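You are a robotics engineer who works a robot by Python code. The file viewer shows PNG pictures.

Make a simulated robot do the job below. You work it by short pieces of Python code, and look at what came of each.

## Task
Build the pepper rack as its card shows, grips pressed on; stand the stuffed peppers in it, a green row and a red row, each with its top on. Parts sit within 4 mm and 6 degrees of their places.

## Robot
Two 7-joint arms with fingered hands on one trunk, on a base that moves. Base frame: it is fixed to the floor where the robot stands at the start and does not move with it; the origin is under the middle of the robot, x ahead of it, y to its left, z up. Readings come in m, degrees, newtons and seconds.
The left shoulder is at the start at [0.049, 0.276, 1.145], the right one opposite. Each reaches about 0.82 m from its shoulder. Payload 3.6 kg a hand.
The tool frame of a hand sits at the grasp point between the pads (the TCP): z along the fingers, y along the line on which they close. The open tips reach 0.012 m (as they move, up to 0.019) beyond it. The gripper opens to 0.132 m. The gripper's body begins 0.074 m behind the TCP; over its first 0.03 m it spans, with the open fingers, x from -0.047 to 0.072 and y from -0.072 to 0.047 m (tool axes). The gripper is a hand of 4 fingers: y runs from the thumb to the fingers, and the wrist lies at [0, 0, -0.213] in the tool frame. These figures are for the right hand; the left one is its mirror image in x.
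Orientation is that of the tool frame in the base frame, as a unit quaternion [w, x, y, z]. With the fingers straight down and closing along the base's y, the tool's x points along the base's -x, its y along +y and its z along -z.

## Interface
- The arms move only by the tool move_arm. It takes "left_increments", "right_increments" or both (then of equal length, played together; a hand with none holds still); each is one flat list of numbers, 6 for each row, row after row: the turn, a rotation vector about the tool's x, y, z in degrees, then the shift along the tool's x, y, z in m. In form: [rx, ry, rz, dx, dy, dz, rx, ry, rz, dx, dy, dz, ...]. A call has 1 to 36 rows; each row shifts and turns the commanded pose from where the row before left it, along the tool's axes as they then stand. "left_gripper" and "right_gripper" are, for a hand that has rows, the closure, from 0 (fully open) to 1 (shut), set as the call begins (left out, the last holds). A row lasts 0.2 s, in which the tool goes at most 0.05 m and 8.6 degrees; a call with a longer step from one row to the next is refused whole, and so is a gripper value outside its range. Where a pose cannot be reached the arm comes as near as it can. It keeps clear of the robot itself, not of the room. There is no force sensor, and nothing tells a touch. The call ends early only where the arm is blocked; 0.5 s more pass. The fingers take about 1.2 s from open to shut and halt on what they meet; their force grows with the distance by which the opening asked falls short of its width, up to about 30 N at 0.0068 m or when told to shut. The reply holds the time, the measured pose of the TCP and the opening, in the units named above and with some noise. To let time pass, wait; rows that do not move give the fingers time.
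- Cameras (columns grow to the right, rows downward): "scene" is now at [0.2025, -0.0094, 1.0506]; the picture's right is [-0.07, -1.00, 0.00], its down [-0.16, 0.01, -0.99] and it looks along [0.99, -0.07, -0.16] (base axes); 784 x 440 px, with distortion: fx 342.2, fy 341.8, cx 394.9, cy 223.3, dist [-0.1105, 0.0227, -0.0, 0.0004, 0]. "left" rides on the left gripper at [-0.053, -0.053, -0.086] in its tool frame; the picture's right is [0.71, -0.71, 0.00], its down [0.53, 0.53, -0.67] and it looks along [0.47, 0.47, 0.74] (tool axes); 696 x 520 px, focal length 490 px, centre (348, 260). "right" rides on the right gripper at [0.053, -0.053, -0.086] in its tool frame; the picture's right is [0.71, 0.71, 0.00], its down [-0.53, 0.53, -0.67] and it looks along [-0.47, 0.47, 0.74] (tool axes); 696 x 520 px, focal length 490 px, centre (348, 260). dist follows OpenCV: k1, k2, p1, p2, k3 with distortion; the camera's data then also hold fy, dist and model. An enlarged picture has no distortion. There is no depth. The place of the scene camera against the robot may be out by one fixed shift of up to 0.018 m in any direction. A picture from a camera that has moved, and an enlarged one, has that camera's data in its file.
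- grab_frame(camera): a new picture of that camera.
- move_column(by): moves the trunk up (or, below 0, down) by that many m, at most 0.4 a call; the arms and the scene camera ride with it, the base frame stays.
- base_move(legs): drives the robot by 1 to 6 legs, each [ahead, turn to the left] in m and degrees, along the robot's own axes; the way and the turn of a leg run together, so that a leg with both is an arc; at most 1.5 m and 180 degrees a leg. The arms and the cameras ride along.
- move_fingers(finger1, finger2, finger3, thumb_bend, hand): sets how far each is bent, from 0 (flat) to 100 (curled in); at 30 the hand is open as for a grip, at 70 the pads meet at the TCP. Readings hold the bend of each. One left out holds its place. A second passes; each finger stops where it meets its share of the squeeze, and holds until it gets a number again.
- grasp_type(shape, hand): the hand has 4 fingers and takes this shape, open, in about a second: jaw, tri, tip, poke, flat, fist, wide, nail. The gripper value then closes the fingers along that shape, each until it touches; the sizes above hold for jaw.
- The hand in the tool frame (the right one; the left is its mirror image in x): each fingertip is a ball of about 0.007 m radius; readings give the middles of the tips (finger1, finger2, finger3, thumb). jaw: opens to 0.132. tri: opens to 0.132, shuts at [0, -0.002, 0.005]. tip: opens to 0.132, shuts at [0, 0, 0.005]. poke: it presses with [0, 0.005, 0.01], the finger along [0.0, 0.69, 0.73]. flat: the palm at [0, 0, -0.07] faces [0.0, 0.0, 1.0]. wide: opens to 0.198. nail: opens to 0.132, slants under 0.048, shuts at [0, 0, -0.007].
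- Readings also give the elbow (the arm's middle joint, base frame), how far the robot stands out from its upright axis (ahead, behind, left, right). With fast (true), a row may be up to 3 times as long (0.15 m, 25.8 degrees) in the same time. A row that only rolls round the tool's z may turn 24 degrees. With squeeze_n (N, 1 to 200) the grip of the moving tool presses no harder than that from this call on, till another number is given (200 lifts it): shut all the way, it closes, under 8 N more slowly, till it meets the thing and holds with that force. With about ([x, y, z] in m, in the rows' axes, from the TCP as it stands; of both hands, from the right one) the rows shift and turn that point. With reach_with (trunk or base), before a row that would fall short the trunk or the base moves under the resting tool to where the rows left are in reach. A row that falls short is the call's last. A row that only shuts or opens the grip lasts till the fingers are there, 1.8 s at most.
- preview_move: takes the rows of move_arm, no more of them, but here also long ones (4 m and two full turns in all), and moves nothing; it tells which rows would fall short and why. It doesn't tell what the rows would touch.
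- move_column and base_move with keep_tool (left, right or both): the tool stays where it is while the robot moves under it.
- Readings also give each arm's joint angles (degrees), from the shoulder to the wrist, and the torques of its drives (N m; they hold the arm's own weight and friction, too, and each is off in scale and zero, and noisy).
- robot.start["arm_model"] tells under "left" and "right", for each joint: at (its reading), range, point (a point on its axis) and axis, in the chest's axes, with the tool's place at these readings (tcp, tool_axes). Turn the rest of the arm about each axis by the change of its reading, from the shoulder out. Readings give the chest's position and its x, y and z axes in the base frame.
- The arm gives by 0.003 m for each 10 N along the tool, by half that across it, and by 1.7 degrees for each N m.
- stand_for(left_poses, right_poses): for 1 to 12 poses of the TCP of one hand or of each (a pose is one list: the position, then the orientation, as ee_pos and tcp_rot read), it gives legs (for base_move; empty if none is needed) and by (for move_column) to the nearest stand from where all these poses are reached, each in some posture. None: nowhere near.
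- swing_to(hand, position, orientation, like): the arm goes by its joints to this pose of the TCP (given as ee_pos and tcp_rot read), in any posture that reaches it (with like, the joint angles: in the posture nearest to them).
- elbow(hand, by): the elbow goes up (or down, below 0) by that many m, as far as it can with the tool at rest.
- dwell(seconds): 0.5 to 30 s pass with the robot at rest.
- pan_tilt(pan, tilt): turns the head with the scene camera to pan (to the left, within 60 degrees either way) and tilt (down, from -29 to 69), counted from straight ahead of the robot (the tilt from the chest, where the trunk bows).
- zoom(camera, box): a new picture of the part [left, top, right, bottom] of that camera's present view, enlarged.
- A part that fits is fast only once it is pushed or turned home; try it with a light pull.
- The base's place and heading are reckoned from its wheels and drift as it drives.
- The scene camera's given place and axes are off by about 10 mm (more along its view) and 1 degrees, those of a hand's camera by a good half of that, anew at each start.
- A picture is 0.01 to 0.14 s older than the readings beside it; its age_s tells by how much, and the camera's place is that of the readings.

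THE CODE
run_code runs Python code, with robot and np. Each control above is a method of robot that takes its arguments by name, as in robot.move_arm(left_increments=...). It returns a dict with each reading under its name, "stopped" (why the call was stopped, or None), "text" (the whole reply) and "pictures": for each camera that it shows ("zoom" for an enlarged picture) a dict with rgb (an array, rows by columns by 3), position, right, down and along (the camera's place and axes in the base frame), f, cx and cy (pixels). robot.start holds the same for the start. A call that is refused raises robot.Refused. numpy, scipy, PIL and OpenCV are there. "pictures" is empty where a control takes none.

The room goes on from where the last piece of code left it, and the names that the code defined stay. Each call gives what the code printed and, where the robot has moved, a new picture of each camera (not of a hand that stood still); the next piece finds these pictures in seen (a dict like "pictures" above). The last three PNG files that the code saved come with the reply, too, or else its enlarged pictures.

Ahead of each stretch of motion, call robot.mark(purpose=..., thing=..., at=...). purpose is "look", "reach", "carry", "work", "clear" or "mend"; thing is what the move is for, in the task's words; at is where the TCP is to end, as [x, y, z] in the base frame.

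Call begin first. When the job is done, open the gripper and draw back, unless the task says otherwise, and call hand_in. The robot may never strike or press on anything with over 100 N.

Request:
begin()

```text
The code runs in /workdir/runs/start0.
clock: 0.0
left_ee_pos: [0.4719, 0.176, 1.1317]
left_tcp_rot: [0.0, -0.001, 1.0, 0.0]
left_opening: 0.1318
left_shape: jaw
left_bend: [30.0, 30.0, 30.0, 30.0]
left_fingertips: [[-0.0734, 0.0004, 0.0049], [-0.0005, 0.0732, 0.0049], [0.0729, 0.0003, 0.0048], [0.0009, -0.0736, 0.0054]]
left_joint angles: [100.1, 50.2, -59.4, 86.2, -74.7, 110.3, -28.0]
left_joint torques: [15.21, 3.27, 5.15, -1.3, 0.1, -0.14, 0.04]
left_elbow: [0.3219, 0.401, 1.2366]
right_ee_pos: [0.5313, -0.2438, 1.0989]
right_tcp_rot: [0.001, 0.0, 1.0, 0.0]
right_opening: 0.1319
right_shape: jaw
right_bend: [30.0, 30.0, 30.0, 30.0]
right_fingertips: [[0.0721, 0.0001, 0.0049], [0.0003, 0.0719, 0.0047], [-0.0718, 0.0005, 0.0049], [0.0, -0.073, 0.0051]]
right_joint angles: [89.7, 49.2, -49.7, 75.0, 90.6, -115.2, -44.1]
right_joint torques: [14.1, 4.14, 5.07, 0.01, 0.0, 0.11, -0.15]
right_elbow: [0.3269, -0.4118, 1.1918]
trunk travel left (down, up): [-0.4, 0.276]
robot x, y, heading: [-0.0027, 0.0029, -0.0]
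stands out: [0.611, 0.25, 0.47, 0.487]
chest position: [0.0085, -0.0005, 1.123]
chest axes: [[0.9992, 0.0, -0.0391], [0.0, 1.0, 0.0], [0.0391, 0.0, 0.9992]]
head pan, tilt: [-4.3, 8.9]
at 0 s; pictures: scene, right, left
```

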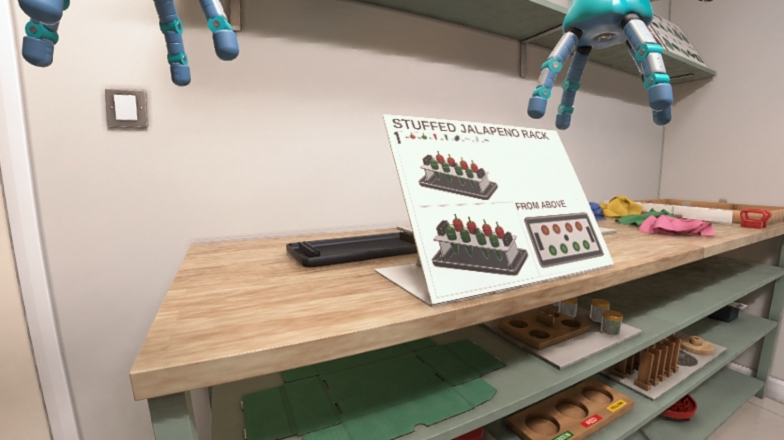

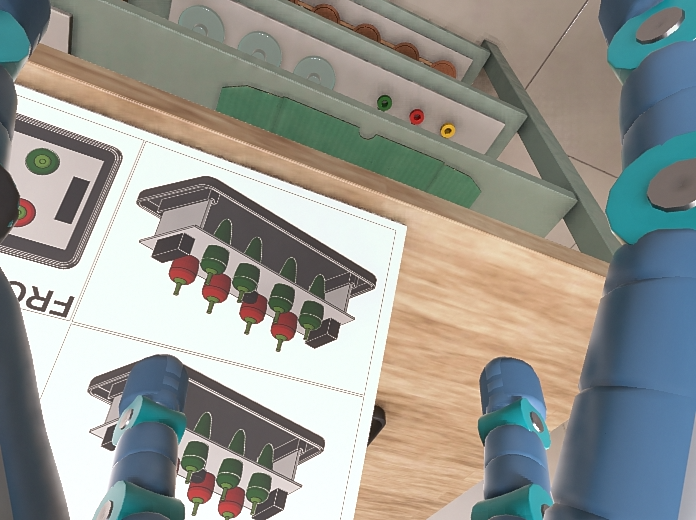

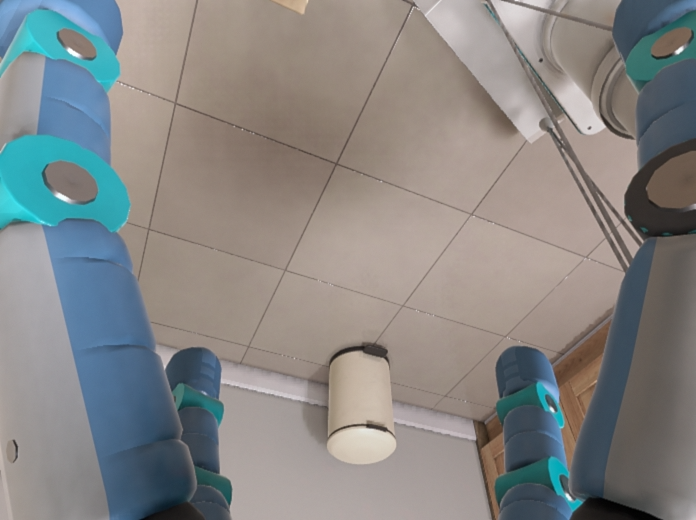

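```python
print(robot.start.keys())
print(robot.start['text'])
r=robot.zoom(camera='scene',box=[370,100,630,310])
print({k:v for k,v in r['pictures']['zoom'].items() if k!='rgb'}, r['pictures']['zoom']['rgb'].shape)
r=robot.zoom(camera='scene',box=[385,110,515,200])
r=robot.zoom(camera='scene',box=[270,200,430,310])
print(robot.start['arm_model'])
print({c:{k:v for k,v in p.items() if k!='rgb'} for c,p in robot.start['pictures'].items()})
```

```text
dict_keys(['stopped', 'text', 'clock', 'left_ee_pos', 'left_tcp_rot', 'left_opening', 'left_shape', 'left_bend', 'left_fingertips', 'left_joint angles', 'left_joint torques', 'left_elbow', 'right_ee_pos', 'right_tcp_rot', 'right_opening', 'right_shape', 'right_bend', 'right_fingertips', 'right_joint angles', 'right_joint torques', 'right_elbow', 'trunk travel left (down, up)', 'robot x, y, heading', 'stands out', 'chest position', 'chest axes', 'head pan, tilt', 'pictures', 'arm_model'])
clock: 0.0
left_ee_pos: [0.4719, 0.176, 1.1317]
left_tcp_rot: [0.0, -0.001, 1.0, 0.0]
left_opening: 0.1318
left_shape: jaw
left_bend: [30.0, 30.0, 30.0, 30.0]
left_fingertips: [[-0.0734, 0.0004, 0.0049], [-0.0005, 0.0732, 0.0049], [0.0729, 0.0003, 0.0048], [0.0009, -0.0736, 0.0054]]
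left_joint angles: [100.1, 50.2, -59.4, 86.2, -74.7, 110.3, -28.0]
left_joint torques: [15.21, 3.27, 5.15, -1.3, 0.1, -0.14, 0.04]
left_elbow: [0.3219, 0.401, 1.2366]
right_ee_pos: [0.5313, -0.2438, 1.0989]
right_tcp_rot: [0.001, 0.0, 1.0, 0.0]
right_opening: 0.1319
right_shape: jaw
right_bend: [30.0, 30.0, 30.0, 30.0]
right_fingertips: [[0.0721, 0.0001, 0.0049], [0.0003, 0.0719, 0.0047], [-0.0718, 0.0005, 0.0049], [0.0, -0.073, 0.0051]]
right_joint angles: [89.7, 49.2, -49.7, 75.0, 90.6, -115.2, -44.1]
right_joint torques: [14.1, 4.14, 5.07, 0.01, 0.0, 0.11, -0.15]
right_elbow: [0.3269, -0.4118, 1.1918]
trunk travel left (down, up): [-0.4, 0.276]
robot x, y, heading: [-0.0027, 0.0029, -0.0]
stands out: [0.611, 0.25, 0.47, 0.487]
chest position: [0.0085, -0.0005, 1.123]
chest axes: [[0.9992, 0.0, -0.0391], [0.0, 1.0, 0.0], [0.0391, 0.0, 0.9992]]
head pan, tilt: [-4.3, 8.9]
{'position': array([ 0.2025, -0.0094,  1.0506]), 'right': array([-7.480e-02, -9.972e-01,  1.000e-04]), 'down': array([-0.1551,  0.0116, -0.9878]), 'along': array([ 0.9851, -0.0739, -0.1555]), 'f': 677.1, 'cx': 168.3, 'cy': 261.0, 'age_s': 0.046} (443, 784, 3)
{'left': {'at': [100.1, 50.18, -59.44, 86.17, -74.71, 110.25, -27.98], 'range': [[-66.0, 170.0], [-23.0, 147.0], [-147.0, 147.0], [2.0, 144.0], [-164.0, 164.0], [-115.0, 115.0], [-172.0, 172.0]], 'point': [[0.0187, 0.2146, 0.0015], [0.0385, 0.2756, 0.0241], [0.1158, 0.3203, 0.0524], [0.3069, 0.3992, 0.1284], [0.3695, 0.3384, 0.17], [0.453, 0.1762, 0.2412], [0.4551, 0.1762, 0.1862]], 'axis': [[0.0003, -0.9553, -0.2955], [-0.1764, -0.2909, 0.9403], [-0.8254, -0.4768, -0.3024], [0.4246, -0.1712, -0.8891], [-0.4265, 0.8284, -0.3632], [0.8824, 0.4693, 0.0344], [-0.039, 0.0001, 0.9992]], 'slides': [False, False, False, False, False, False, False], 'tcp':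 [0.4613, 0.1762, 0.0284], 'tool_axes': [[-0.9992, -0.0002, -0.039], [-0.0002, 1.0, -0.0001], [0.039, -0.0001, -0.9992]]}, 'right': {'at': [89.72, 49.17, -49.68, 74.98, 90.62, -115.21, -44.11], 'range': [[-66.0, 170.0], [-23.0, 147.0], [-147.0, 147.0], [2.0, 144.0], [-164.0, 164.0], [-115.0, 115.0], [-172.0, 172.0]], 'point': [[0.0187, -0.2146, 0.0015], [0.0388, -0.2767, 0.0206], [0.1182, -0.3242, 0.035], [0.3153, -0.4114, 0.0809], [0.3925, -0.3719, 0.1235], [0.5125, -0.2447, 0.2118], [0.5146, -0.2447, 0.1569]], 'axis': [[-0.0003, -0.9553, 0.2955], [-0.0038, -0.2955, -0.9553], [0.8481, -0.5072, 0.1535], [-0.3399, -0.2985, 0.8918], [0.6124, 0.6495, 0.4508], [0.7174, -0.6961, 0.0283], [0.0397, 0.0002, -0.9992]], 'slides': [False, False, False, False, False, False, False], 'tcp': [0.5209, -0.2446, -0.0009], 'tool_axes': [[-0.9992, 0.0, -0.0397], [0.0, 1.0, 0.0002], [0.0397, 0.0002, -0.9992]]}}
{'scene': {'position': array([ 0.2025, -0.0094,  1.0506]), 'right': array([-7.480e-02, -9.972e-01,  1.000e-04]), 'down': array([-0.1551,  0.0116, -0.9878]), 'along': array([ 0.9851, -0.0739, -0.1555]), 'f': 342.2, 'cx': 394.9, 'cy': 223.3, 'fy': 341.8, 'dist': array([-0.1105,  0.0227, -0.    ,  0.0004,  0.    ]), 'model': 'radial', 'age_s': 0.046}, 'right': {'position': array([ 0.4778, -0.2978,  1.1852]), 'right': array([-0.7069,  0.7073,  0.    ]), 'down': array([0.5249, 0.5247, 0.6702]), 'along': array([ 0.474 ,  0.4737, -0.7422]), 'f': 490.4, 'cx': 348.0, 'cy': 260.0, 'age_s': 0.03}, 'left': {'position': array([0.5255, 0.1228, 1.2165]), 'right': array([-7.076e-01, -7.066e-01,  1.000e-04]), 'down': array([-0.5253,  0.526 ,  0.6689]), 'along': array([-0.4728,  0.4732, -0.7433]), 'f': 490.4, 'cx': 348.0, 'cy': 260.0, 'age_s': 0.046}}
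at 0 s; pictures: 002_zoom.png, 003_zoom.png, 004_zoom.png
```

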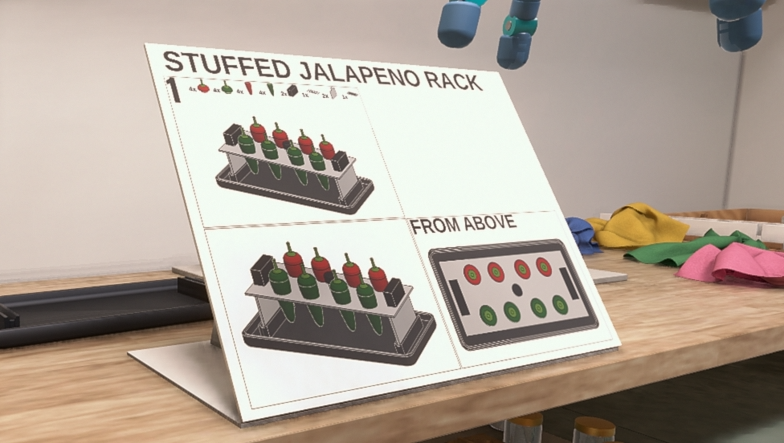

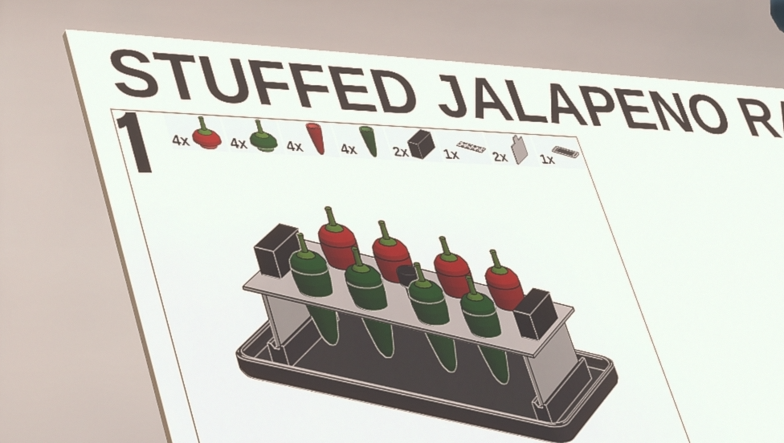

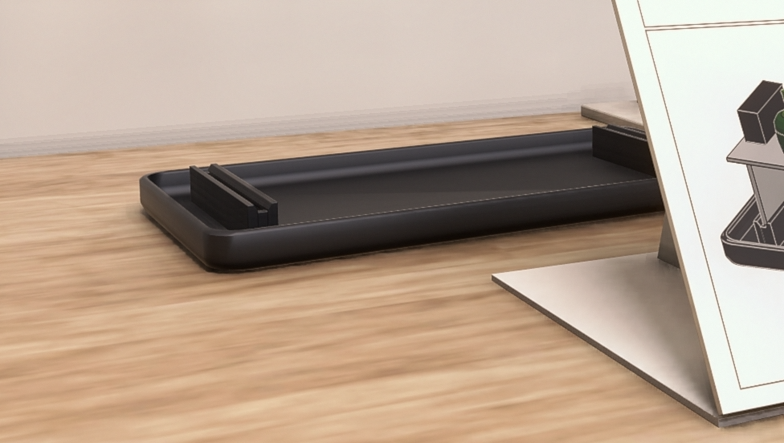

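```python
r=robot.zoom(camera='scene',box=[420,205,540,285])
r=robot.zoom(camera='right',box=[120,160,400,370])
r=robot.zoom(camera='scene',box=[510,195,620,275])
```

```text
at 0 s; pictures: 005_zoom.png, 006_zoom.png, 007_zoom.png
```

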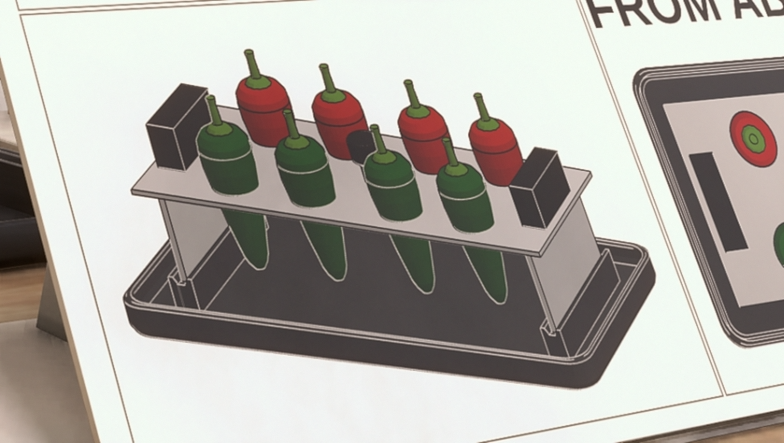

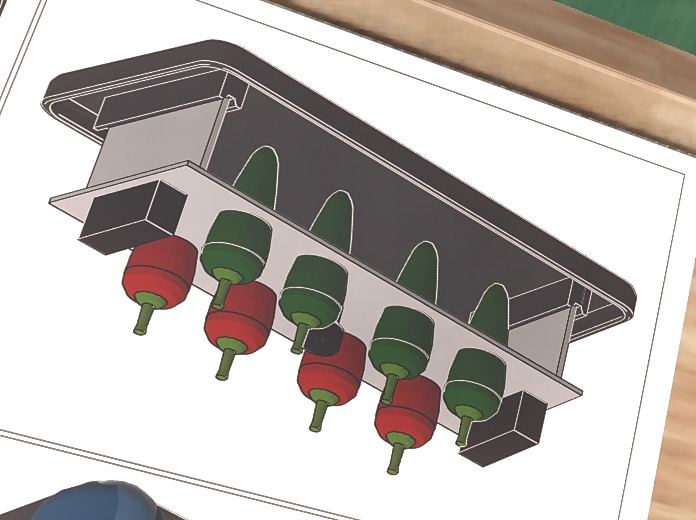

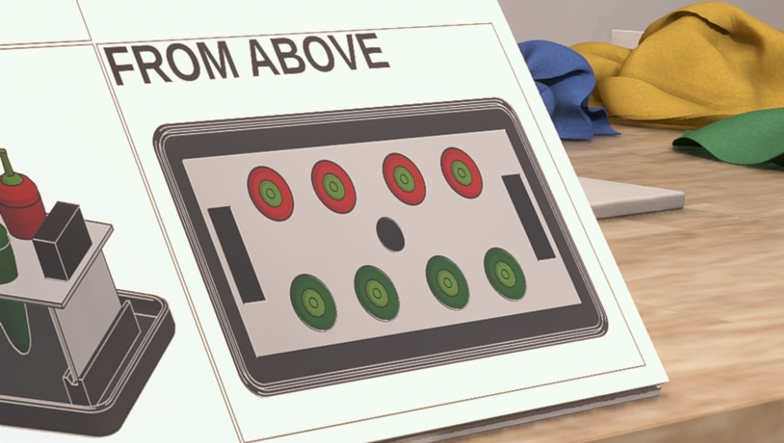

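```python
r=robot.zoom(camera='scene',box=[440,125,500,155])
r=robot.zoom(camera='scene',box=[560,160,784,290])
r=robot.zoom(camera='right',box=[0,100,160,290])
```

```text
at 0 s; pictures: 008_zoom.png, 009_zoom.png, 010_zoom.png
```

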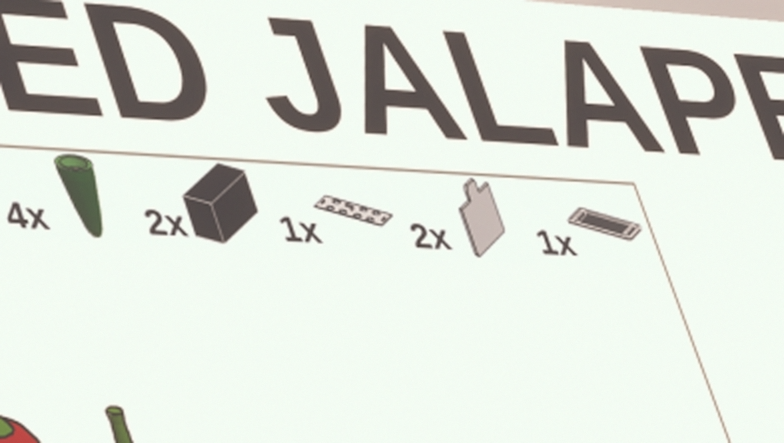

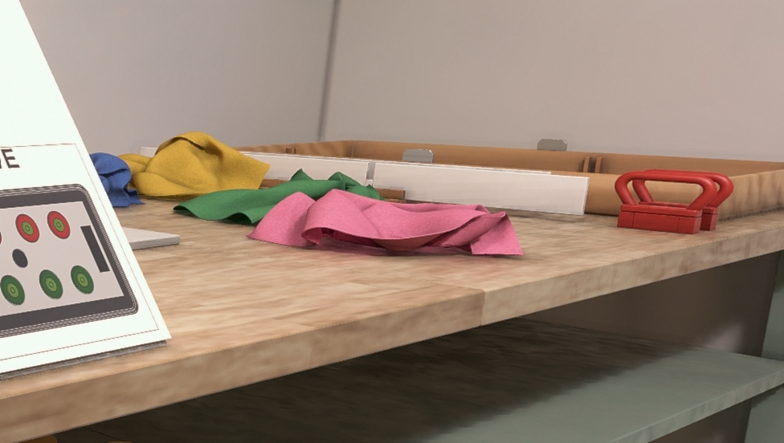

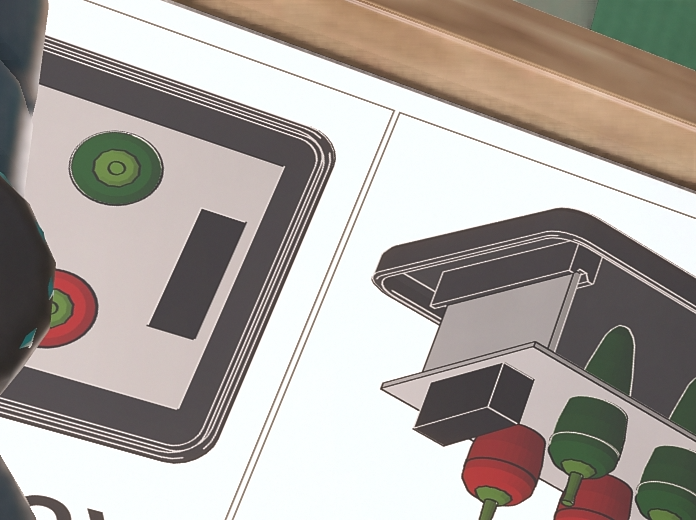

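```python
import cv2, json, math
from PIL import Image
from scipy.spatial.transform import Rotation as Rot
np.set_printoptions(precision=4,suppress=True,linewidth=150)
def ray(p,u,v):
    fy=p.get('fy',p['f'])
    if 'dist' in p and p['dist'] is not None and np.any(np.array(p['dist'])!=0):
        K=np.array([[p['f'],0,p['cx']],[0,fy,p['cy']],[0,0,1]])
        x,y=cv2.undistortPointsIter(np.array([[[u,v]]],float),K,np.array(p['dist'],float),None,None,(3,50,1e-9))[0,0]
    else:
        x=(u-p['cx'])/p['f'];y=(v-p['cy'])/fy
    d=np.array(p['along'])+x*np.array(p['right'])+y*np.array(p['down'])
    return np.array(p['position'],float),d/np.linalg.norm(d)
def onz(p,u,v,z):
    o,d=ray(p,u,v); return o+d*(z-o[2])/d[2]
def proj(p,X):
    X=np.array(X,float); q=X-np.array(p['position'])
    x=q@np.array(p['right']);y=q@np.array(p['down']);z=q@np.array(p['along'])
    x=x/z;y=y/z
    if 'dist' in p and p['dist'] is not None:
        k1,k2,p1,p2,k3=p['dist'];r2=x*x+y*y;f=1+k1*r2+k2*r2**2+k3*r2**3
        x,y=x*f+2*p1*x*y+p2*(r2+2*x*x),y*f+p1*(r2+2*y*y)+2*p2*x*y
    return np.stack([p['cx']+p['f']*x,p['cy']+p.get('fy',p['f'])*y],-1)
def tri(*obs):
    A=np.zeros((3,3));b=np.zeros(3);rs=[]
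    for p,u,v in obs:
        o,d=ray(p,u,v);M=np.eye(3)-np.outer(d,d);A+=M;b+=M@o;rs.append((o,d))
    X=np.linalg.solve(A,b)
    return X,[float(np.linalg.norm(np.cross(X-o,d))) for o,d in rs]
S0=robot.start['pictures']
print(tri((S0['scene'],432,304),(S0['right'],407,225)))
z=tri((S0['scene'],432,304),(S0['right'],407,225))[0][2]
for zz in (z,z-0.005):
  print(zz)
  for uv in [(131,372),(190,243),(432,311),(612,265),(703,247),(784,222),(287,256),(305,268),(375,269),(606,232),(560,230)]:
    print(uv,onz(S0['scene'],*uv,zz))
```

```text
(array([ 0.6171, -0.0909,  0.8762]), [0.002767355469163341, 0.0027673554691633735])
0.8762278619546324
(131, 372) [0.4744 0.206  0.8762]
(190, 243) [1.0322 0.4363 0.8762]
(432, 311) [ 0.5998 -0.0857  0.8762]
(612, 265) [ 0.7693 -0.4644  0.8762]
(703, 247) [ 0.8838 -0.8076  0.8762]
(784, 222) [ 1.2286 -1.581   0.8762]
(287, 256) [0.8924 0.1611 0.8762]
(305, 268) [0.8028 0.1078 0.8762]
(375, 269) [ 0.7892 -0.018   0.8762]
(606, 232) [ 1.0979 -0.6958  0.8762]
(560, 230) [ 1.1424 -0.5735  0.8762]
0.8712278619546324
(131, 372) [0.4822 0.2121 0.8712]
(190, 243) [1.056  0.449  0.8712]
(432, 311) [ 0.6112 -0.0879  0.8712]
(612, 265) [ 0.7856 -0.4774  0.8712]
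(703, 247) [ 0.9033 -0.8305  0.8712]
(784, 222) [ 1.258  -1.6261  0.8712]
(287, 256) [0.9122 0.166  0.8712]
(305, 268) [0.82   0.1112 0.8712]
(375, 269) [ 0.806  -0.0183  0.8712]
(606, 232) [ 1.1236 -0.7155  0.8712]
(560, 230) [ 1.1693 -0.5897  0.8712]
at 0 s; pictures: none, as the robot has not moved
```

```python
robot.mark(purpose='look',thing='parts of the pepper rack behind the card',at=[0.53,-0.24,1.37])
r=robot.move_column(by=0.27)
print(r['text'])
r=robot.pan_tilt(pan=-10,tilt=28)
print(r['text'])
```

```text
clock: 3.8
left_ee_pos: [0.4743, 0.1777, 1.4002]
left_tcp_rot: [-0.001, -0.001, 1.0, 0.0]
left_opening: 0.1318
left_shape: jaw
left_bend: [30.0, 30.0, 30.0, 30.0]
left_fingertips: [[-0.0734, 0.0004, 0.0049], [-0.0005, 0.0732, 0.0049], [0.0729, 0.0003, 0.0048], [0.0009, -0.0736, 0.0054]]
left_joint angles: [96.6, 47.7, -56.8, 83.4, -77.3, 112.3, -29.4]
left_joint torques: [16.03, 3.24, 5.27, -1.26, 0.14, -0.06, 0.05]
left_elbow: [0.3152, 0.3937, 1.4999]
right_ee_pos: [0.5308, -0.2443, 1.3693]
right_tcp_rot: [0.0, 0.0, 1.0, 0.0]
right_opening: 0.1319
right_shape: jaw
right_bend: [30.0, 30.0, 30.0, 30.0]
right_fingertips: [[0.0721, 0.0001, 0.0049], [0.0003, 0.0719, 0.0047], [-0.0718, 0.0005, 0.0049], [0.0, -0.073, 0.0051]]
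right_joint angles: [88.2, 47.1, -49.7, 71.7, 89.2, -115.4, -46.1]
right_joint torques: [14.76, 3.67, 5.14, -0.05, 0.06, 0.04, -0.17]
right_elbow: [0.322, -0.4035, 1.463]
trunk travel left (down, up): [-0.67, 0.006]
robot x, y, heading: [-0.0027, 0.0029, -0.0]
stands out: [0.612, 0.25, 0.466, 0.48]
chest position: [0.0026, -0.0, 1.3911]
chest axes: [[1.0, 0.0, -0.0008], [0.0, 1.0, 0.0], [0.0008, 0.0, 1.0]]
head pan, tilt: [-4.3, 8.9]
clock: 5.0
left_ee_pos: [0.4724, 0.1769, 1.4003]
left_tcp_rot: [0.0, -0.001, 1.0, 0.0]
left_opening: 0.1318
left_shape: jaw
left_bend: [30.0, 30.0, 30.0, 30.0]
left_fingertips: [[-0.0734, 0.0004, 0.0049], [-0.0005, 0.0732, 0.0049], [0.0729, 0.0003, 0.0048], [0.0009, -0.0736, 0.0054]]
left_joint angles: [96.7, 47.6, -56.8, 83.5, -77.2, 112.3, -29.2]
left_joint torques: [15.55, 3.64, 5.1, -1.06, 0.11, -0.15, 0.03]
left_elbow: [0.3189, 0.3926, 1.5004]
right_ee_pos: [0.5314, -0.2441, 1.3693]
right_tcp_rot: [0.0, 0.0, 1.0, 0.0]
right_opening: 0.1319
right_shape: jaw
right_bend: [30.0, 30.0, 30.0, 30.0]
right_fingertips: [[0.0721, 0.0001, 0.0049], [0.0003, 0.0719, 0.0047], [-0.0718, 0.0005, 0.0049], [0.0, -0.073, 0.0051]]
right_joint angles: [88.3, 47.1, -49.7, 71.7, 89.2, -115.4, -46.1]
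right_joint torques: [14.39, 4.2, 5.01, 0.07, 0.0, 0.12, -0.17]
right_elbow: [0.322, -0.4035, 1.463]
trunk travel left (down, up): [-0.67, 0.006]
robot x, y, heading: [-0.0027, 0.0029, -0.0]
stands out: [0.611, 0.25, 0.465, 0.48]
chest position: [0.0024, -0.0, 1.3912]
chest axes: [[1.0, 0.0, -0.0006], [0.0, 1.0, 0.0], [0.0006, 0.0, 1.0]]
head pan, tilt: [-10.0, 28.0]
at 5 s; pictures: scene, right, left
```

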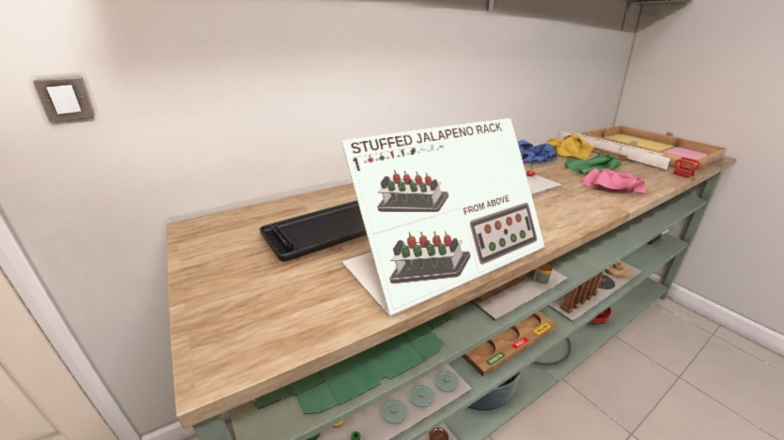

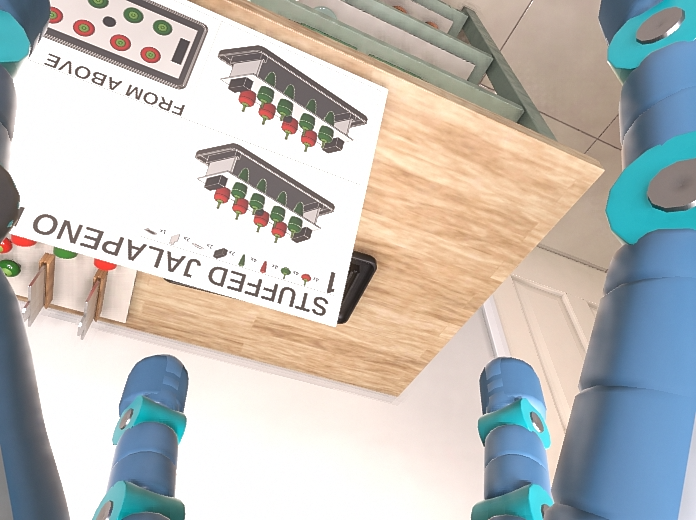

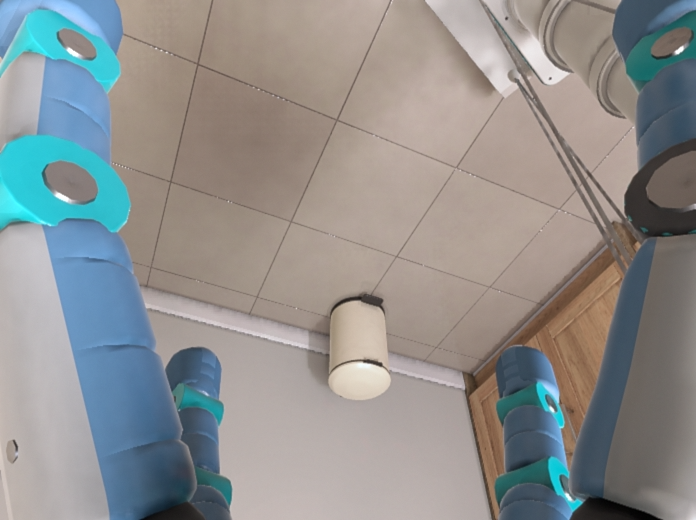

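```python
S1=dict(seen)
print({c:{k:v for k,v in p.items() if k!='rgb'} for c,p in S1.items()})
print('card BL',tri((S0['scene'],432,304),(S0['right'],407,225),(S1['scene'],389,314),(S1['right'],388,90)))
print('card TL',tri((S0['scene'],384,114),(S1['scene'],343,140),(S1['right'],337,326)))
print('card TR',tri((S0['scene'],553,127),(S1['scene'],511,119)))
print('card BR',tri((S0['scene'],612,264),(S1['scene'],545,246)))
print('bench FL',tri((S0['scene'],131,372),(S1['scene'],177,417),(S1['right'],603,164)))
print('bench BL',tri((S0['scene'],190,243),(S1['scene'],166,223),(S1['right'],399,396)))
r=robot.zoom(camera='right',box=[0,215,170,345]);Z1=r['pictures']['zoom']
r=robot.zoom(camera='scene',box=[490,130,620,210])
r=robot.zoom(camera='scene',box=[240,180,400,290])
```

```text
{'scene': {'position': array([ 0.1949, -0.0209,  1.28  ]), 'right': array([-0.1741, -0.9847,  0.0002]), 'down': array([-0.4627,  0.0816, -0.8827]), 'along': array([ 0.8692, -0.1537, -0.4699]), 'f': 342.2, 'cx': 394.9, 'cy': 223.3, 'fy': 341.8, 'dist': array([-0.1105,  0.0227, -0.    ,  0.0004,  0.    ]), 'model': 'radial', 'age_s': 0.029}, 'right': {'position': array([ 0.4791, -0.2971,  1.455 ]), 'right': array([-0.7069,  0.7073, -0.0004]), 'down': array([0.5266, 0.5265, 0.6674]), 'along': array([ 0.4723,  0.4716, -0.7447]), 'f': 490.4, 'cx': 348.0, 'cy': 260.0, 'age_s': 0.047}, 'left': {'position': array([0.5253, 0.1223, 1.4883]), 'right': array([-0.7064, -0.7078,  0.0032]), 'down': array([-0.5245,  0.5263,  0.6693]), 'along': array([-0.4754,  0.4711, -0.743 ]), 'f': 490.4, 'cx': 348.0, 'cy': 260.0, 'age_s': 0.029}}
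card BL (array([ 0.6182, -0.0897,  0.8763]), [0.0015883811575107146, 0.004076615328290538, 0.004788727144539319, 0.0021633182480186794])
card TL (array([ 0.754 , -0.0353,  1.1371]), [0.0018836128195604486, 0.003267093211026174, 0.004865485148387313])
card TR (array([ 0.8806, -0.3911,  1.1408]), [0.004007808663142802, 0.004007808663142626])
card BR (array([ 0.7744, -0.4693,  0.8764]), [0.0009053410469417007, 0.0009053410469417397])
bench FL (array([0.48  , 0.2079, 0.8687]), [0.00460539080516548, 0.004868865101270348, 0.009181158353648257])
bench BL (array([1.0573, 0.445 , 0.8677]), [0.005483310103080555, 0.0053892951954085735, 0.010686542772897756])
at 5 s; pictures: 014_zoom.png, 015_zoom.png, 016_zoom.png
```

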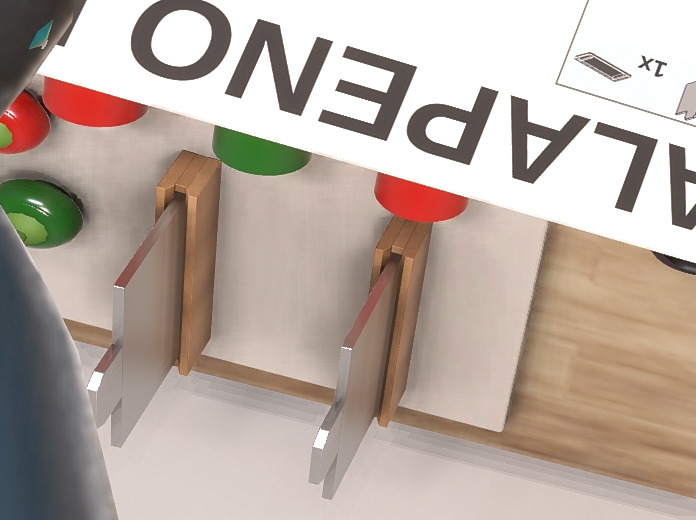

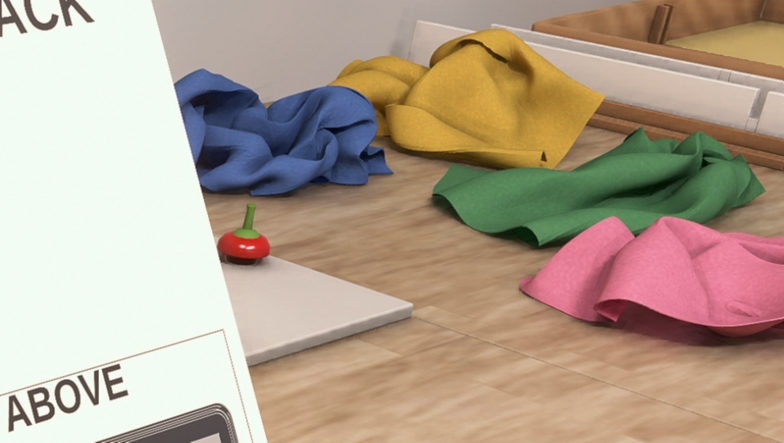

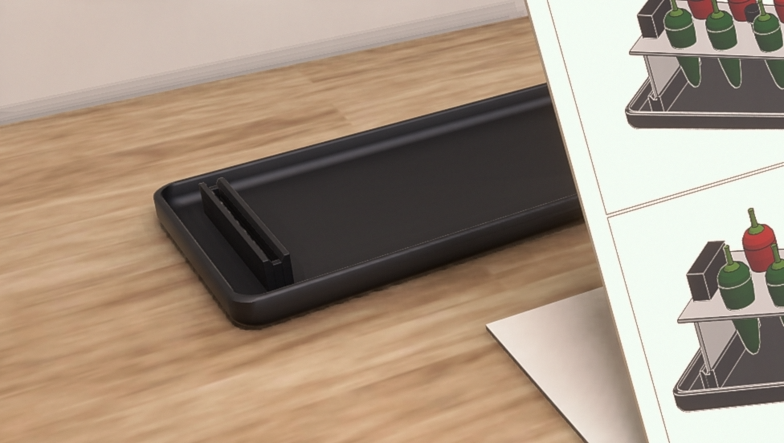

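```python
print('base corner',tri((S0['left'],532,143),(S1['left'],505,97)))
print('base corner2',tri((S0['left'],590,134),(S1['left'],552,83)))
r=robot.zoom(camera='left',box=[400,0,660,200])
TH=np.radians(22.4); O=np.array([0.48,0.208,0]); U=np.array([np.cos(TH),np.sin(TH),0]); V=np.array([-np.sin(TH),np.cos(TH),0]); Zb=np.array([0,0,1.])
RB=np.stack([U,V,Zb],1)
def toB(X): return (np.array(X)-O)@RB
def frB(b): return O+RB@np.array(b,float)
for nm,uv,z in [('board BL',(500,431),0.877),('board left',(546,222),0.877),('stand1 back',(385,425),0.877),('stand2 back',(185,373),0.877),('tab1',(320,440),1.02),('tab2',(97,380),1.02),('green top',(35,215),0.89),('red top',(10,122),0.89)]:
    print(nm,toB(onz(Z1,*uv,z)))
for uv in [(261,228),(280,260),(343,262),(560,185)]:
    print(uv,toB(onz(S1['scene'],*uv,0.875)))
def quat(R):
    q=Rot.from_matrix(R).as_quat(); return [float(q[3]),float(q[0]),float(q[1]),float(q[2])]
def Rq(q): return Rot.from_quat([q[1],q[2],q[3],q[0]]).as_matrix()
Rdown=np.diag([-1.,1,-1])
for b in [(0.36,-0.4,0.95),(0.55,-0.75,0.98),(0.3,-0.9,0.92)]:
    p=list(map(float,frB(b)))+quat(RB@Rdown)
    r=robot.stand_for(right_poses=[p]); print(b,r['text'])
```

```text
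base corner (array([-0.2364,  0.2241,  0.0946]), [0.0013112656484393376, 0.0013112656484393919])
base corner2 (array([-0.2228,  0.1082,  0.2199]), [0.003032564373938741, 0.0030325643739387525])
board BL [ 0.5775 -0.5782  0.877 ]
board left [ 0.4373 -0.5743  0.877 ]
stand1 back [ 0.593 -0.626  0.877]
stand2 back [ 0.5904 -0.7084  0.877 ]
tab1 [ 0.415  -0.6063  1.02  ]
tab2 [ 0.4112 -0.6753  1.02  ]
green top [ 0.4965 -0.7579  0.89  ]
red top [ 0.4475 -0.7646  0.89  ]
(261, 228) [ 0.4494 -0.2152  0.875 ]
(280, 260) [ 0.282  -0.2163  0.875 ]
(343, 262) [ 0.2043 -0.3275  0.875 ]
(560, 185) [ 0.2267 -1.1157  0.875 ]
(0.36, -0.4, 0.95) legs: [[0.0, 45.0], [0.7425, 0.0], [0.0, -30.0]]
by: -0.1
(0.55, -0.75, 0.98) legs: None
by: None
(0.3, -0.9, 0.92) legs: [[0.0, -45.0], [0.6364, 0.0], [0.0, 75.0]]
by: -0.3
at 5 s; pictures: scene, 017_zoom.png
```

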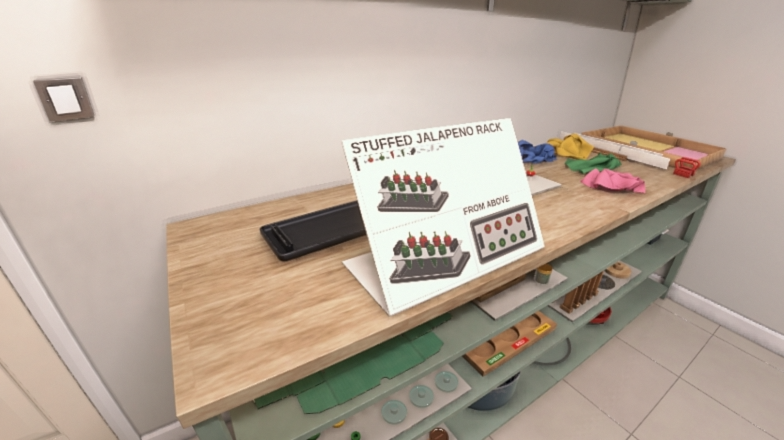

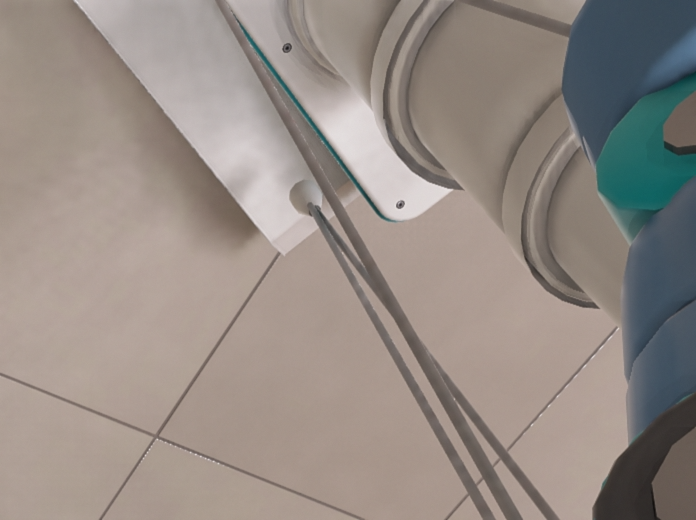

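```python
for uv in [(413,3),(425,14),(532,143)]:
    print(uv,onz(S0['left'],*uv,0.095))
for uv in [(424,0),(505,97)]:
    print(uv,onz(S1['left'],*uv,0.095))
im=Image.fromarray(S0['left']['rgb'][0:200,380:660]).resize((1120,800),Image.LANCZOS); im.save('a.png')
im=Image.fromarray(S0['scene']['rgb'][0:130,180:784]).resize((1510,325),Image.LANCZOS); im.save('b.png')
im=Image.fromarray(S1['scene']['rgb'][0:130,180:784]).resize((1510,325),Image.LANCZOS); im.save('c.png')
```

```text
(413, 3) [0.2268 0.2293 0.095 ]
(425, 14) [0.1924 0.2251 0.095 ]
(532, 143) [-0.2359  0.2254  0.095 ]
(424, 0) [0.1358 0.2269 0.095 ]
(505, 97) [-0.2364  0.2228  0.095 ]
at 5 s; pictures: a.png, b.png, c.png
```

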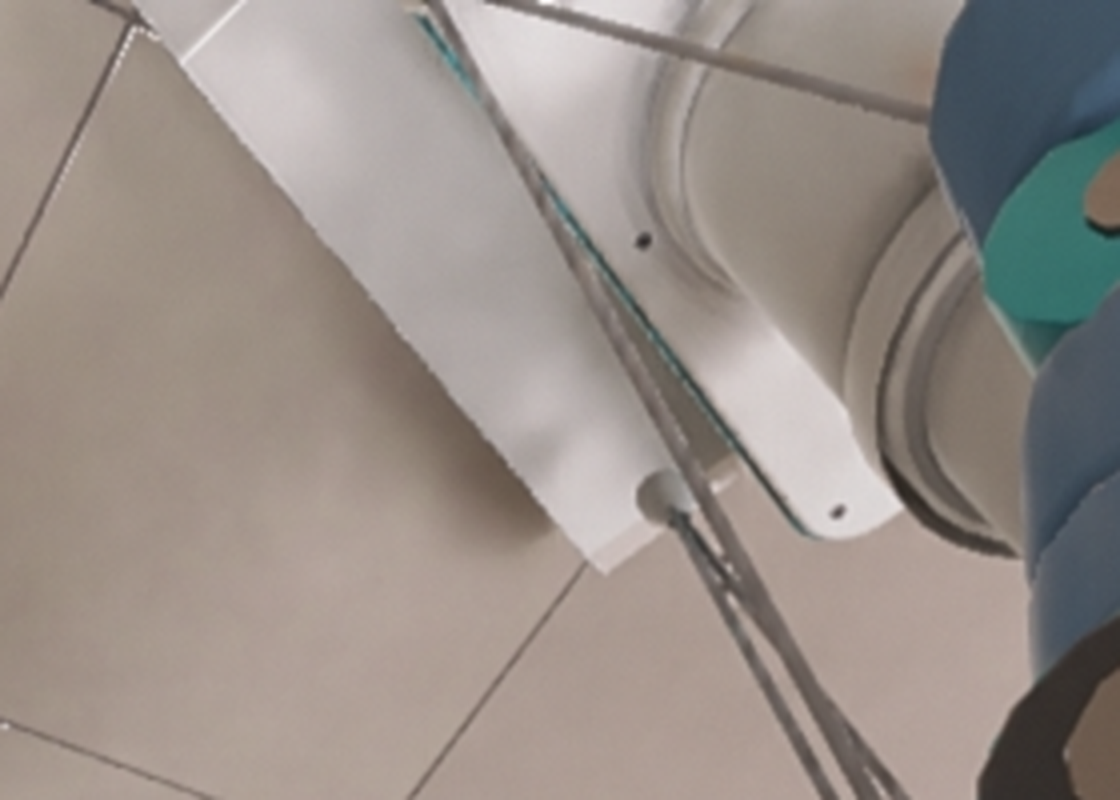

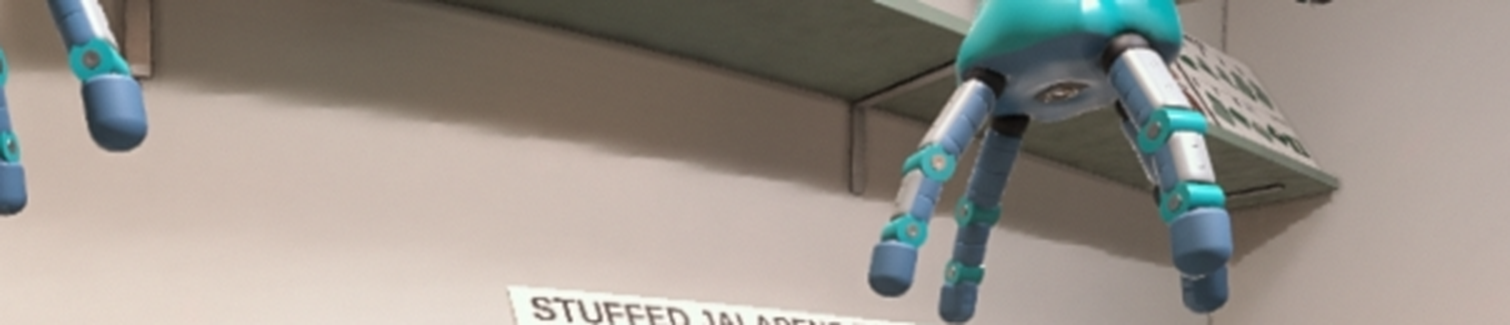

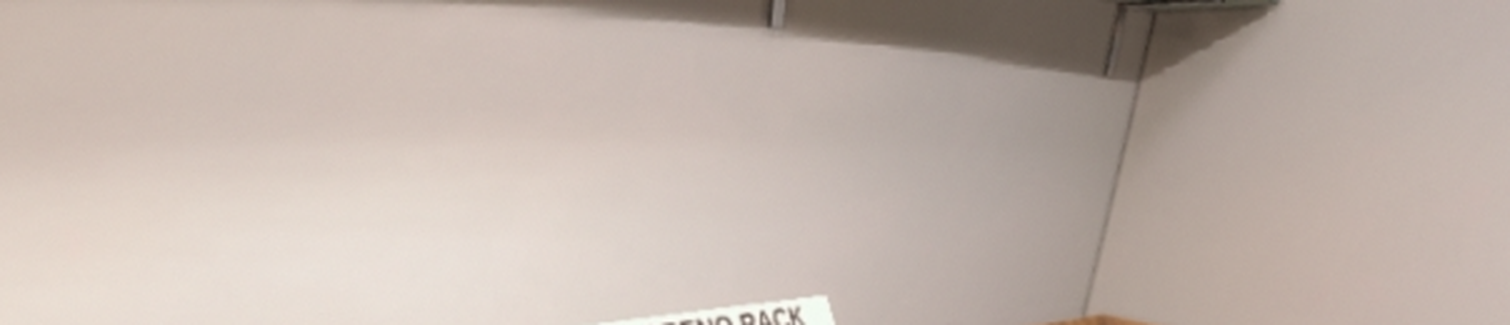

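```python
X,e=tri((S0['scene'],522.8,77),(S1['scene'],490.8,10.8));print(toB(X),e)
def onu(p,uu,vv,u):
    o,d=ray(p,uu,vv); ob=toB(o); db=d@RB; return ob+db*(u-ob[0])/db[0]
print('shelf at wall',onu(S0['scene'],521,41,0.63), onu(S0['scene'],236,30,0.63))
zs=onu(S0['scene'],521,41,0.63)[2]
print('front edge',toB(onz(S0['scene'],530,1,zs)),toB(onz(S0['scene'],715,74,zs)))
print('room corner',onu(S1['scene'],616,115,0.63),toB(onz(S1['scene'],668,297,0)))
# left cam floor things
for uv in [(358,297),(148,312),(462,392),(470,375),(600,255)]:
    print(uv,toB(onz(S1['left'],*uv,0.0)))
print('robot now',toB([0,0,0]))
AM=robot.start['arm_model']
def fk(hand,q):
    m=AM[hand]; R=np.eye(3); t=np.zeros(3); pts=[];axs=[]
    for i in range(7):
        p=R@np.array(m['point'][i])+t; a=R@np.array(m['axis'][i]); a/=np.linalg.norm(a)
        pts.append(p);axs.append(a)
        Ri=Rot.from_rotvec(a*np.radians(q[i]-m['at'][i])).as_matrix()
        R=Ri@R; t=Ri@(t-p)+p
    return R@np.array(m['tcp'])+t, R@np.array(m['tool_axes']).T, np.array(pts), np.array(axs)
st=r
p,R,pts,ax=fk('right',[88.3, 47.1, -49.7, 71.7, 89.2, -115.4, -46.1]);print(p+[0.0024,0,1.3912],R,pts)
p,R,pts,ax=fk('left',[96.7, 47.6, -56.8, 83.5, -77.2, 112.3, -29.2]);print(p+[0.0024,0,1.3912],R,pts)
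for h in ('left','right'):
    p,R,pts,ax=fk(h,[0,0,0,0,0,0,0]);print(p,R,pts,ax)
```

```text
[ 0.6245 -1.1236  1.4047] [0.0009602726905636713, 0.0009602726905635028]
shelf at wall [ 0.63   -1.1148  1.5393] [ 0.63   -0.1316  1.4081]
front edge [ 0.3892 -0.896   1.5393] [ 0.3784 -2.204   1.5393]
room corner [ 0.63   -2.2807  0.9472] [ 0.0123 -2.2666  0.    ]
(358, 297) [-0.6362  1.3235  0.    ]
(148, 312) [0.1997 1.7748 0.    ]
(462, 392) [-1.4499  1.7885  0.    ]
(470, 375) [-1.4054  1.6375  0.    ]
(600, 255) [-1.4455  0.7226  0.    ]
robot now [-0.523  -0.0094  0.    ]
[ 0.5311 -0.2445  1.3725] [[-1.      0.0005  0.0013]
 [ 0.0005  1.      0.0001]
 [-0.0013  0.0001 -1.    ]] [[ 0.0187 -0.2146  0.0015]
 [ 0.0388 -0.2768  0.0201]
 [ 0.1199 -0.3222  0.0317]
 [ 0.3208 -0.404   0.0707]
 [ 0.401  -0.3672  0.11  ]
 [ 0.5285 -0.2446  0.1942]
 [ 0.5285 -0.2446  0.1392]]
[0.4722 0.1758 1.4038] [[-1.      0.0002  0.0001]
 [ 0.0002  1.      0.    ]
 [-0.0001  0.     -1.    ]] [[0.0187 0.2146 0.0015]
 [0.0387 0.2759 0.023 ]
 [0.1189 0.3185 0.0461]
 [0.3162 0.3923 0.1102]
 [0.3814 0.3339 0.1512]
 [0.4698 0.1757 0.2256]
 [0.4697 0.1758 0.1705]]
[ 0.0196  0.2827 -0.8115] [[-0.      1.      0.0011]
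 [ 1.      0.      0.0002]
 [ 0.0002  0.0012 -1.    ]] [[ 0.0187  0.2146  0.0015]
 [ 0.0187  0.2826  0.0015]
 [ 0.0188  0.2826 -0.0922]
 [ 0.0482  0.2826 -0.3105]
 [ 0.0192  0.2826 -0.4027]
 [ 0.0193  0.2826 -0.5985]
 [ 0.0194  0.2827 -0.6536]] [[ 0.0003 -0.9553 -0.2955]
 [ 1.     -0.      0.0011]
 [-0.0011 -0.0001  1.    ]
 [-0.0001 -1.     -0.0001]
 [-0.0011 -0.0001  1.    ]
 [-0.     -1.     -0.0001]
 [-0.0011 -0.0002  1.    ]]
[ 0.0197 -0.2826 -0.8115] [[-0.0002  1.      0.0011]
 [ 1.      0.0002 -0.    ]
 [-0.      0.0011 -1.    ]] [[ 0.0187 -0.2146  0.0015]
 [ 0.0187 -0.2826  0.0015]
 [ 0.0188 -0.2826 -0.0922]
 [ 0.0482 -0.2826 -0.3106]
 [ 0.0192 -0.2825 -0.4027]
 [ 0.0194 -0.2826 -0.5986]
 [ 0.0194 -0.2825 -0.6536]] [[-0.0003 -0.9553  0.2955]
 [-1.     -0.     -0.0011]
 [ 0.0011  0.     -1.    ]
 [ 0.0001 -1.     -0.    ]
 [ 0.0011  0.     -1.    ]
 [ 0.0001 -1.     -0.    ]
 [ 0.0011 -0.     -1.    ]]
at 5 s; pictures: none, as the robot has not moved
```

```python
robot.mark(purpose='look',thing='floor along the bench',at=[0.47,0.18,1.40])
r=robot.pan_tilt(pan=-20,tilt=64)
print(r['pictures'].keys())
```

```text
dict_keys([])
at 6 s; pictures: scene
```

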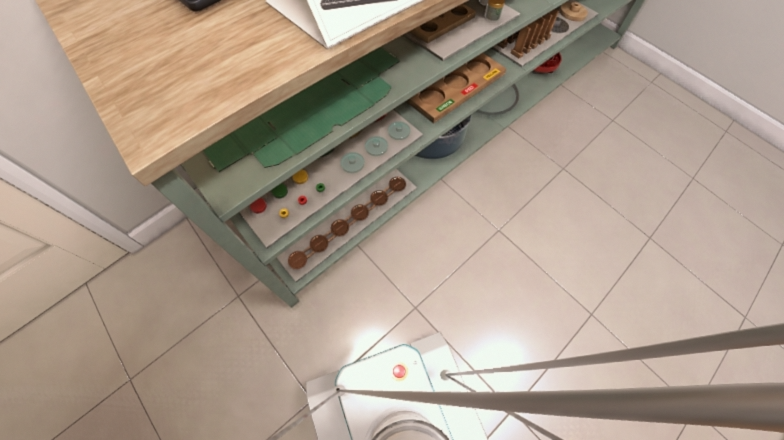

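```python
S2=dict(seen); p=S2['scene']
print({k:v for k,v in p.items() if k!='rgb'})
for uv,z in [((307,381),0.095),((441,332),0.095),((338,378),0.22),((408,344),0.22),((370,355),0.22)]:
    print('base',uv,onz(p,*uv,z))
for uv,z in [((297,304),0),((291,307),0),((613,50),0),((135,175),0.868),((425,0),0.868),((327,47),0.87)]:
    print('bench',uv,toB(onz(p,*uv,z)))
print(toB(tri((p,135,175),(S1['scene'],177,417),(S0['scene'],131,372))[0]),tri((p,135,175),(S1['scene'],177,417),(S0['scene'],131,372))[1])
print(toB(tri((p,613,50),(S1['scene'],662,300))[0]))
print('far top corner',toB(onz(S1['scene'],735,159,0.868)))
print('red top',toB(onz(S1['scene'],530.5,172,0.89)))
r=robot.zoom(camera='scene',box=[250,220,480,420])
r=robot.zoom(camera='scene',box=[380,0,680,220])
```

```text
{'position': array([ 0.1483, -0.0261,  1.2162]), 'right': array([-0.3416, -0.9399,  0.0004]), 'down': array([-0.8445,  0.3067, -0.4391]), 'along': array([ 0.4126, -0.1503, -0.8984]), 'f': 342.2, 'cx': 394.9, 'cy': 223.3, 'fy': 341.8, 'dist': array([-0.1105,  0.0227, -0.    ,  0.0004,  0.    ]), 'model': 'radial', 'age_s': 0.051}
base (307, 381) [0.2506 0.2219 0.095 ]
base (441, 332) [ 0.2495 -0.2199  0.095 ]
base (338, 378) [0.2193 0.1119 0.22  ]
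base (408, 344) [ 0.2398 -0.0987  0.22  ]
base (370, 355) [0.2477 0.0107 0.22  ]
bench (297, 304) [ 0.0413 -0.0128  0.    ]
bench (291, 307) [0.047 0.01  0.   ]
bench (613, 50) [ 0.0185 -2.1829  0.    ]
bench (135, 175) [ 0.011  -0.0009  0.868 ]
bench (425, 0) [ 0.0225 -0.5446  0.868 ]
bench (327, 47) [ 0.0301 -0.3338  0.87  ]
[-0.0011  0.0004  0.8753] [0.004307144564123137, 0.0028425086730778956, 0.0017078830830367603]
[ 0.0715 -2.464  -0.1608]
far top corner [-0.0113 -2.2176  0.868 ]
red top [ 0.3356 -1.0968  0.89  ]
at 6 s; pictures: 024_zoom.png, 025_zoom.png
```

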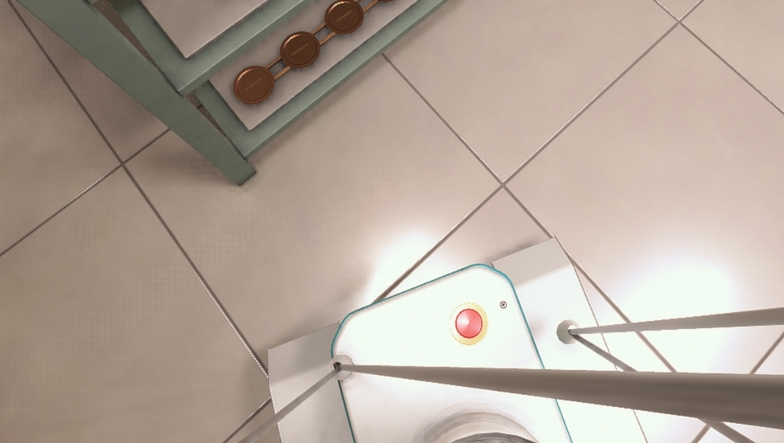

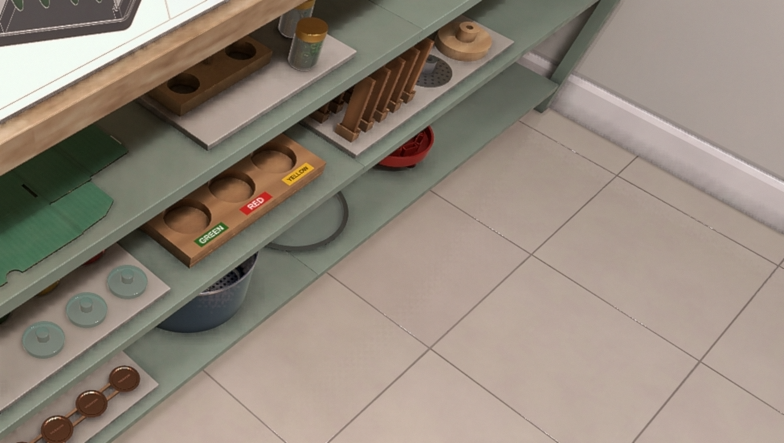

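```python
robot.mark(purpose='reach',thing='parts of the pepper rack',at=[float(x) for x in frB([-0.085,-1.13,1.40])])
r=robot.base_move(legs=[[0,-23.7],[0.722,-44.2]])
print(r['text'])
r=robot.pan_tilt(pan=60,tilt=38)
last=r
```

```text
clock: 12.3
left_ee_pos: [0.8951, -0.8646, 1.4019]
left_tcp_rot: [-0.001, 0.546, 0.838, 0.0]
left_opening: 0.1318
left_shape: jaw
left_bend: [30.0, 30.0, 30.0, 30.0]
left_fingertips: [[-0.0734, 0.0004, 0.0049], [-0.0005, 0.0732, 0.0049], [0.0729, 0.0003, 0.0048], [0.0009, -0.0736, 0.0054]]
left_joint angles: [96.7, 47.5, -56.8, 83.5, -77.2, 112.3, -29.1]
left_joint torques: [15.86, 2.97, 4.74, -1.33, 0.02, -0.19, 0.0]
left_elbow: [1.0304, -0.639, 1.5012]
right_ee_pos: [0.5332, -1.0882, 1.3706]
right_tcp_rot: [0.0, 0.547, 0.837, 0.0]
right_opening: 0.1319
right_shape: jaw
right_bend: [30.0, 30.0, 30.0, 30.0]
right_fingertips: [[0.0721, 0.0001, 0.0049], [0.0003, 0.0719, 0.0047], [-0.0718, 0.0005, 0.0049], [0.0, -0.073, 0.0051]]
right_joint angles: [88.1, 47.3, -49.6, 72.0, 89.3, -115.5, -46.1]
right_joint torques: [14.5, 3.8, 4.5, -0.22, -0.12, 0.18, -0.19]
right_elbow: [0.3026, -0.9604, 1.4591]
trunk travel left (down, up): [-0.668, 0.008]
robot x, y, heading: [0.5446, -0.5015, -66.3]
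stands out: [0.61, 0.257, 0.466, 0.48]
chest position: [0.5456, -0.5032, 1.391]
chest axes: [[0.4021, -0.9156, 0.0003], [0.9156, 0.4021, -0.0007], [0.0005, 0.0005, 1.0]]
head pan, tilt: [-20.0, 63.9]
at 14 s; pictures: scene, right, left
```

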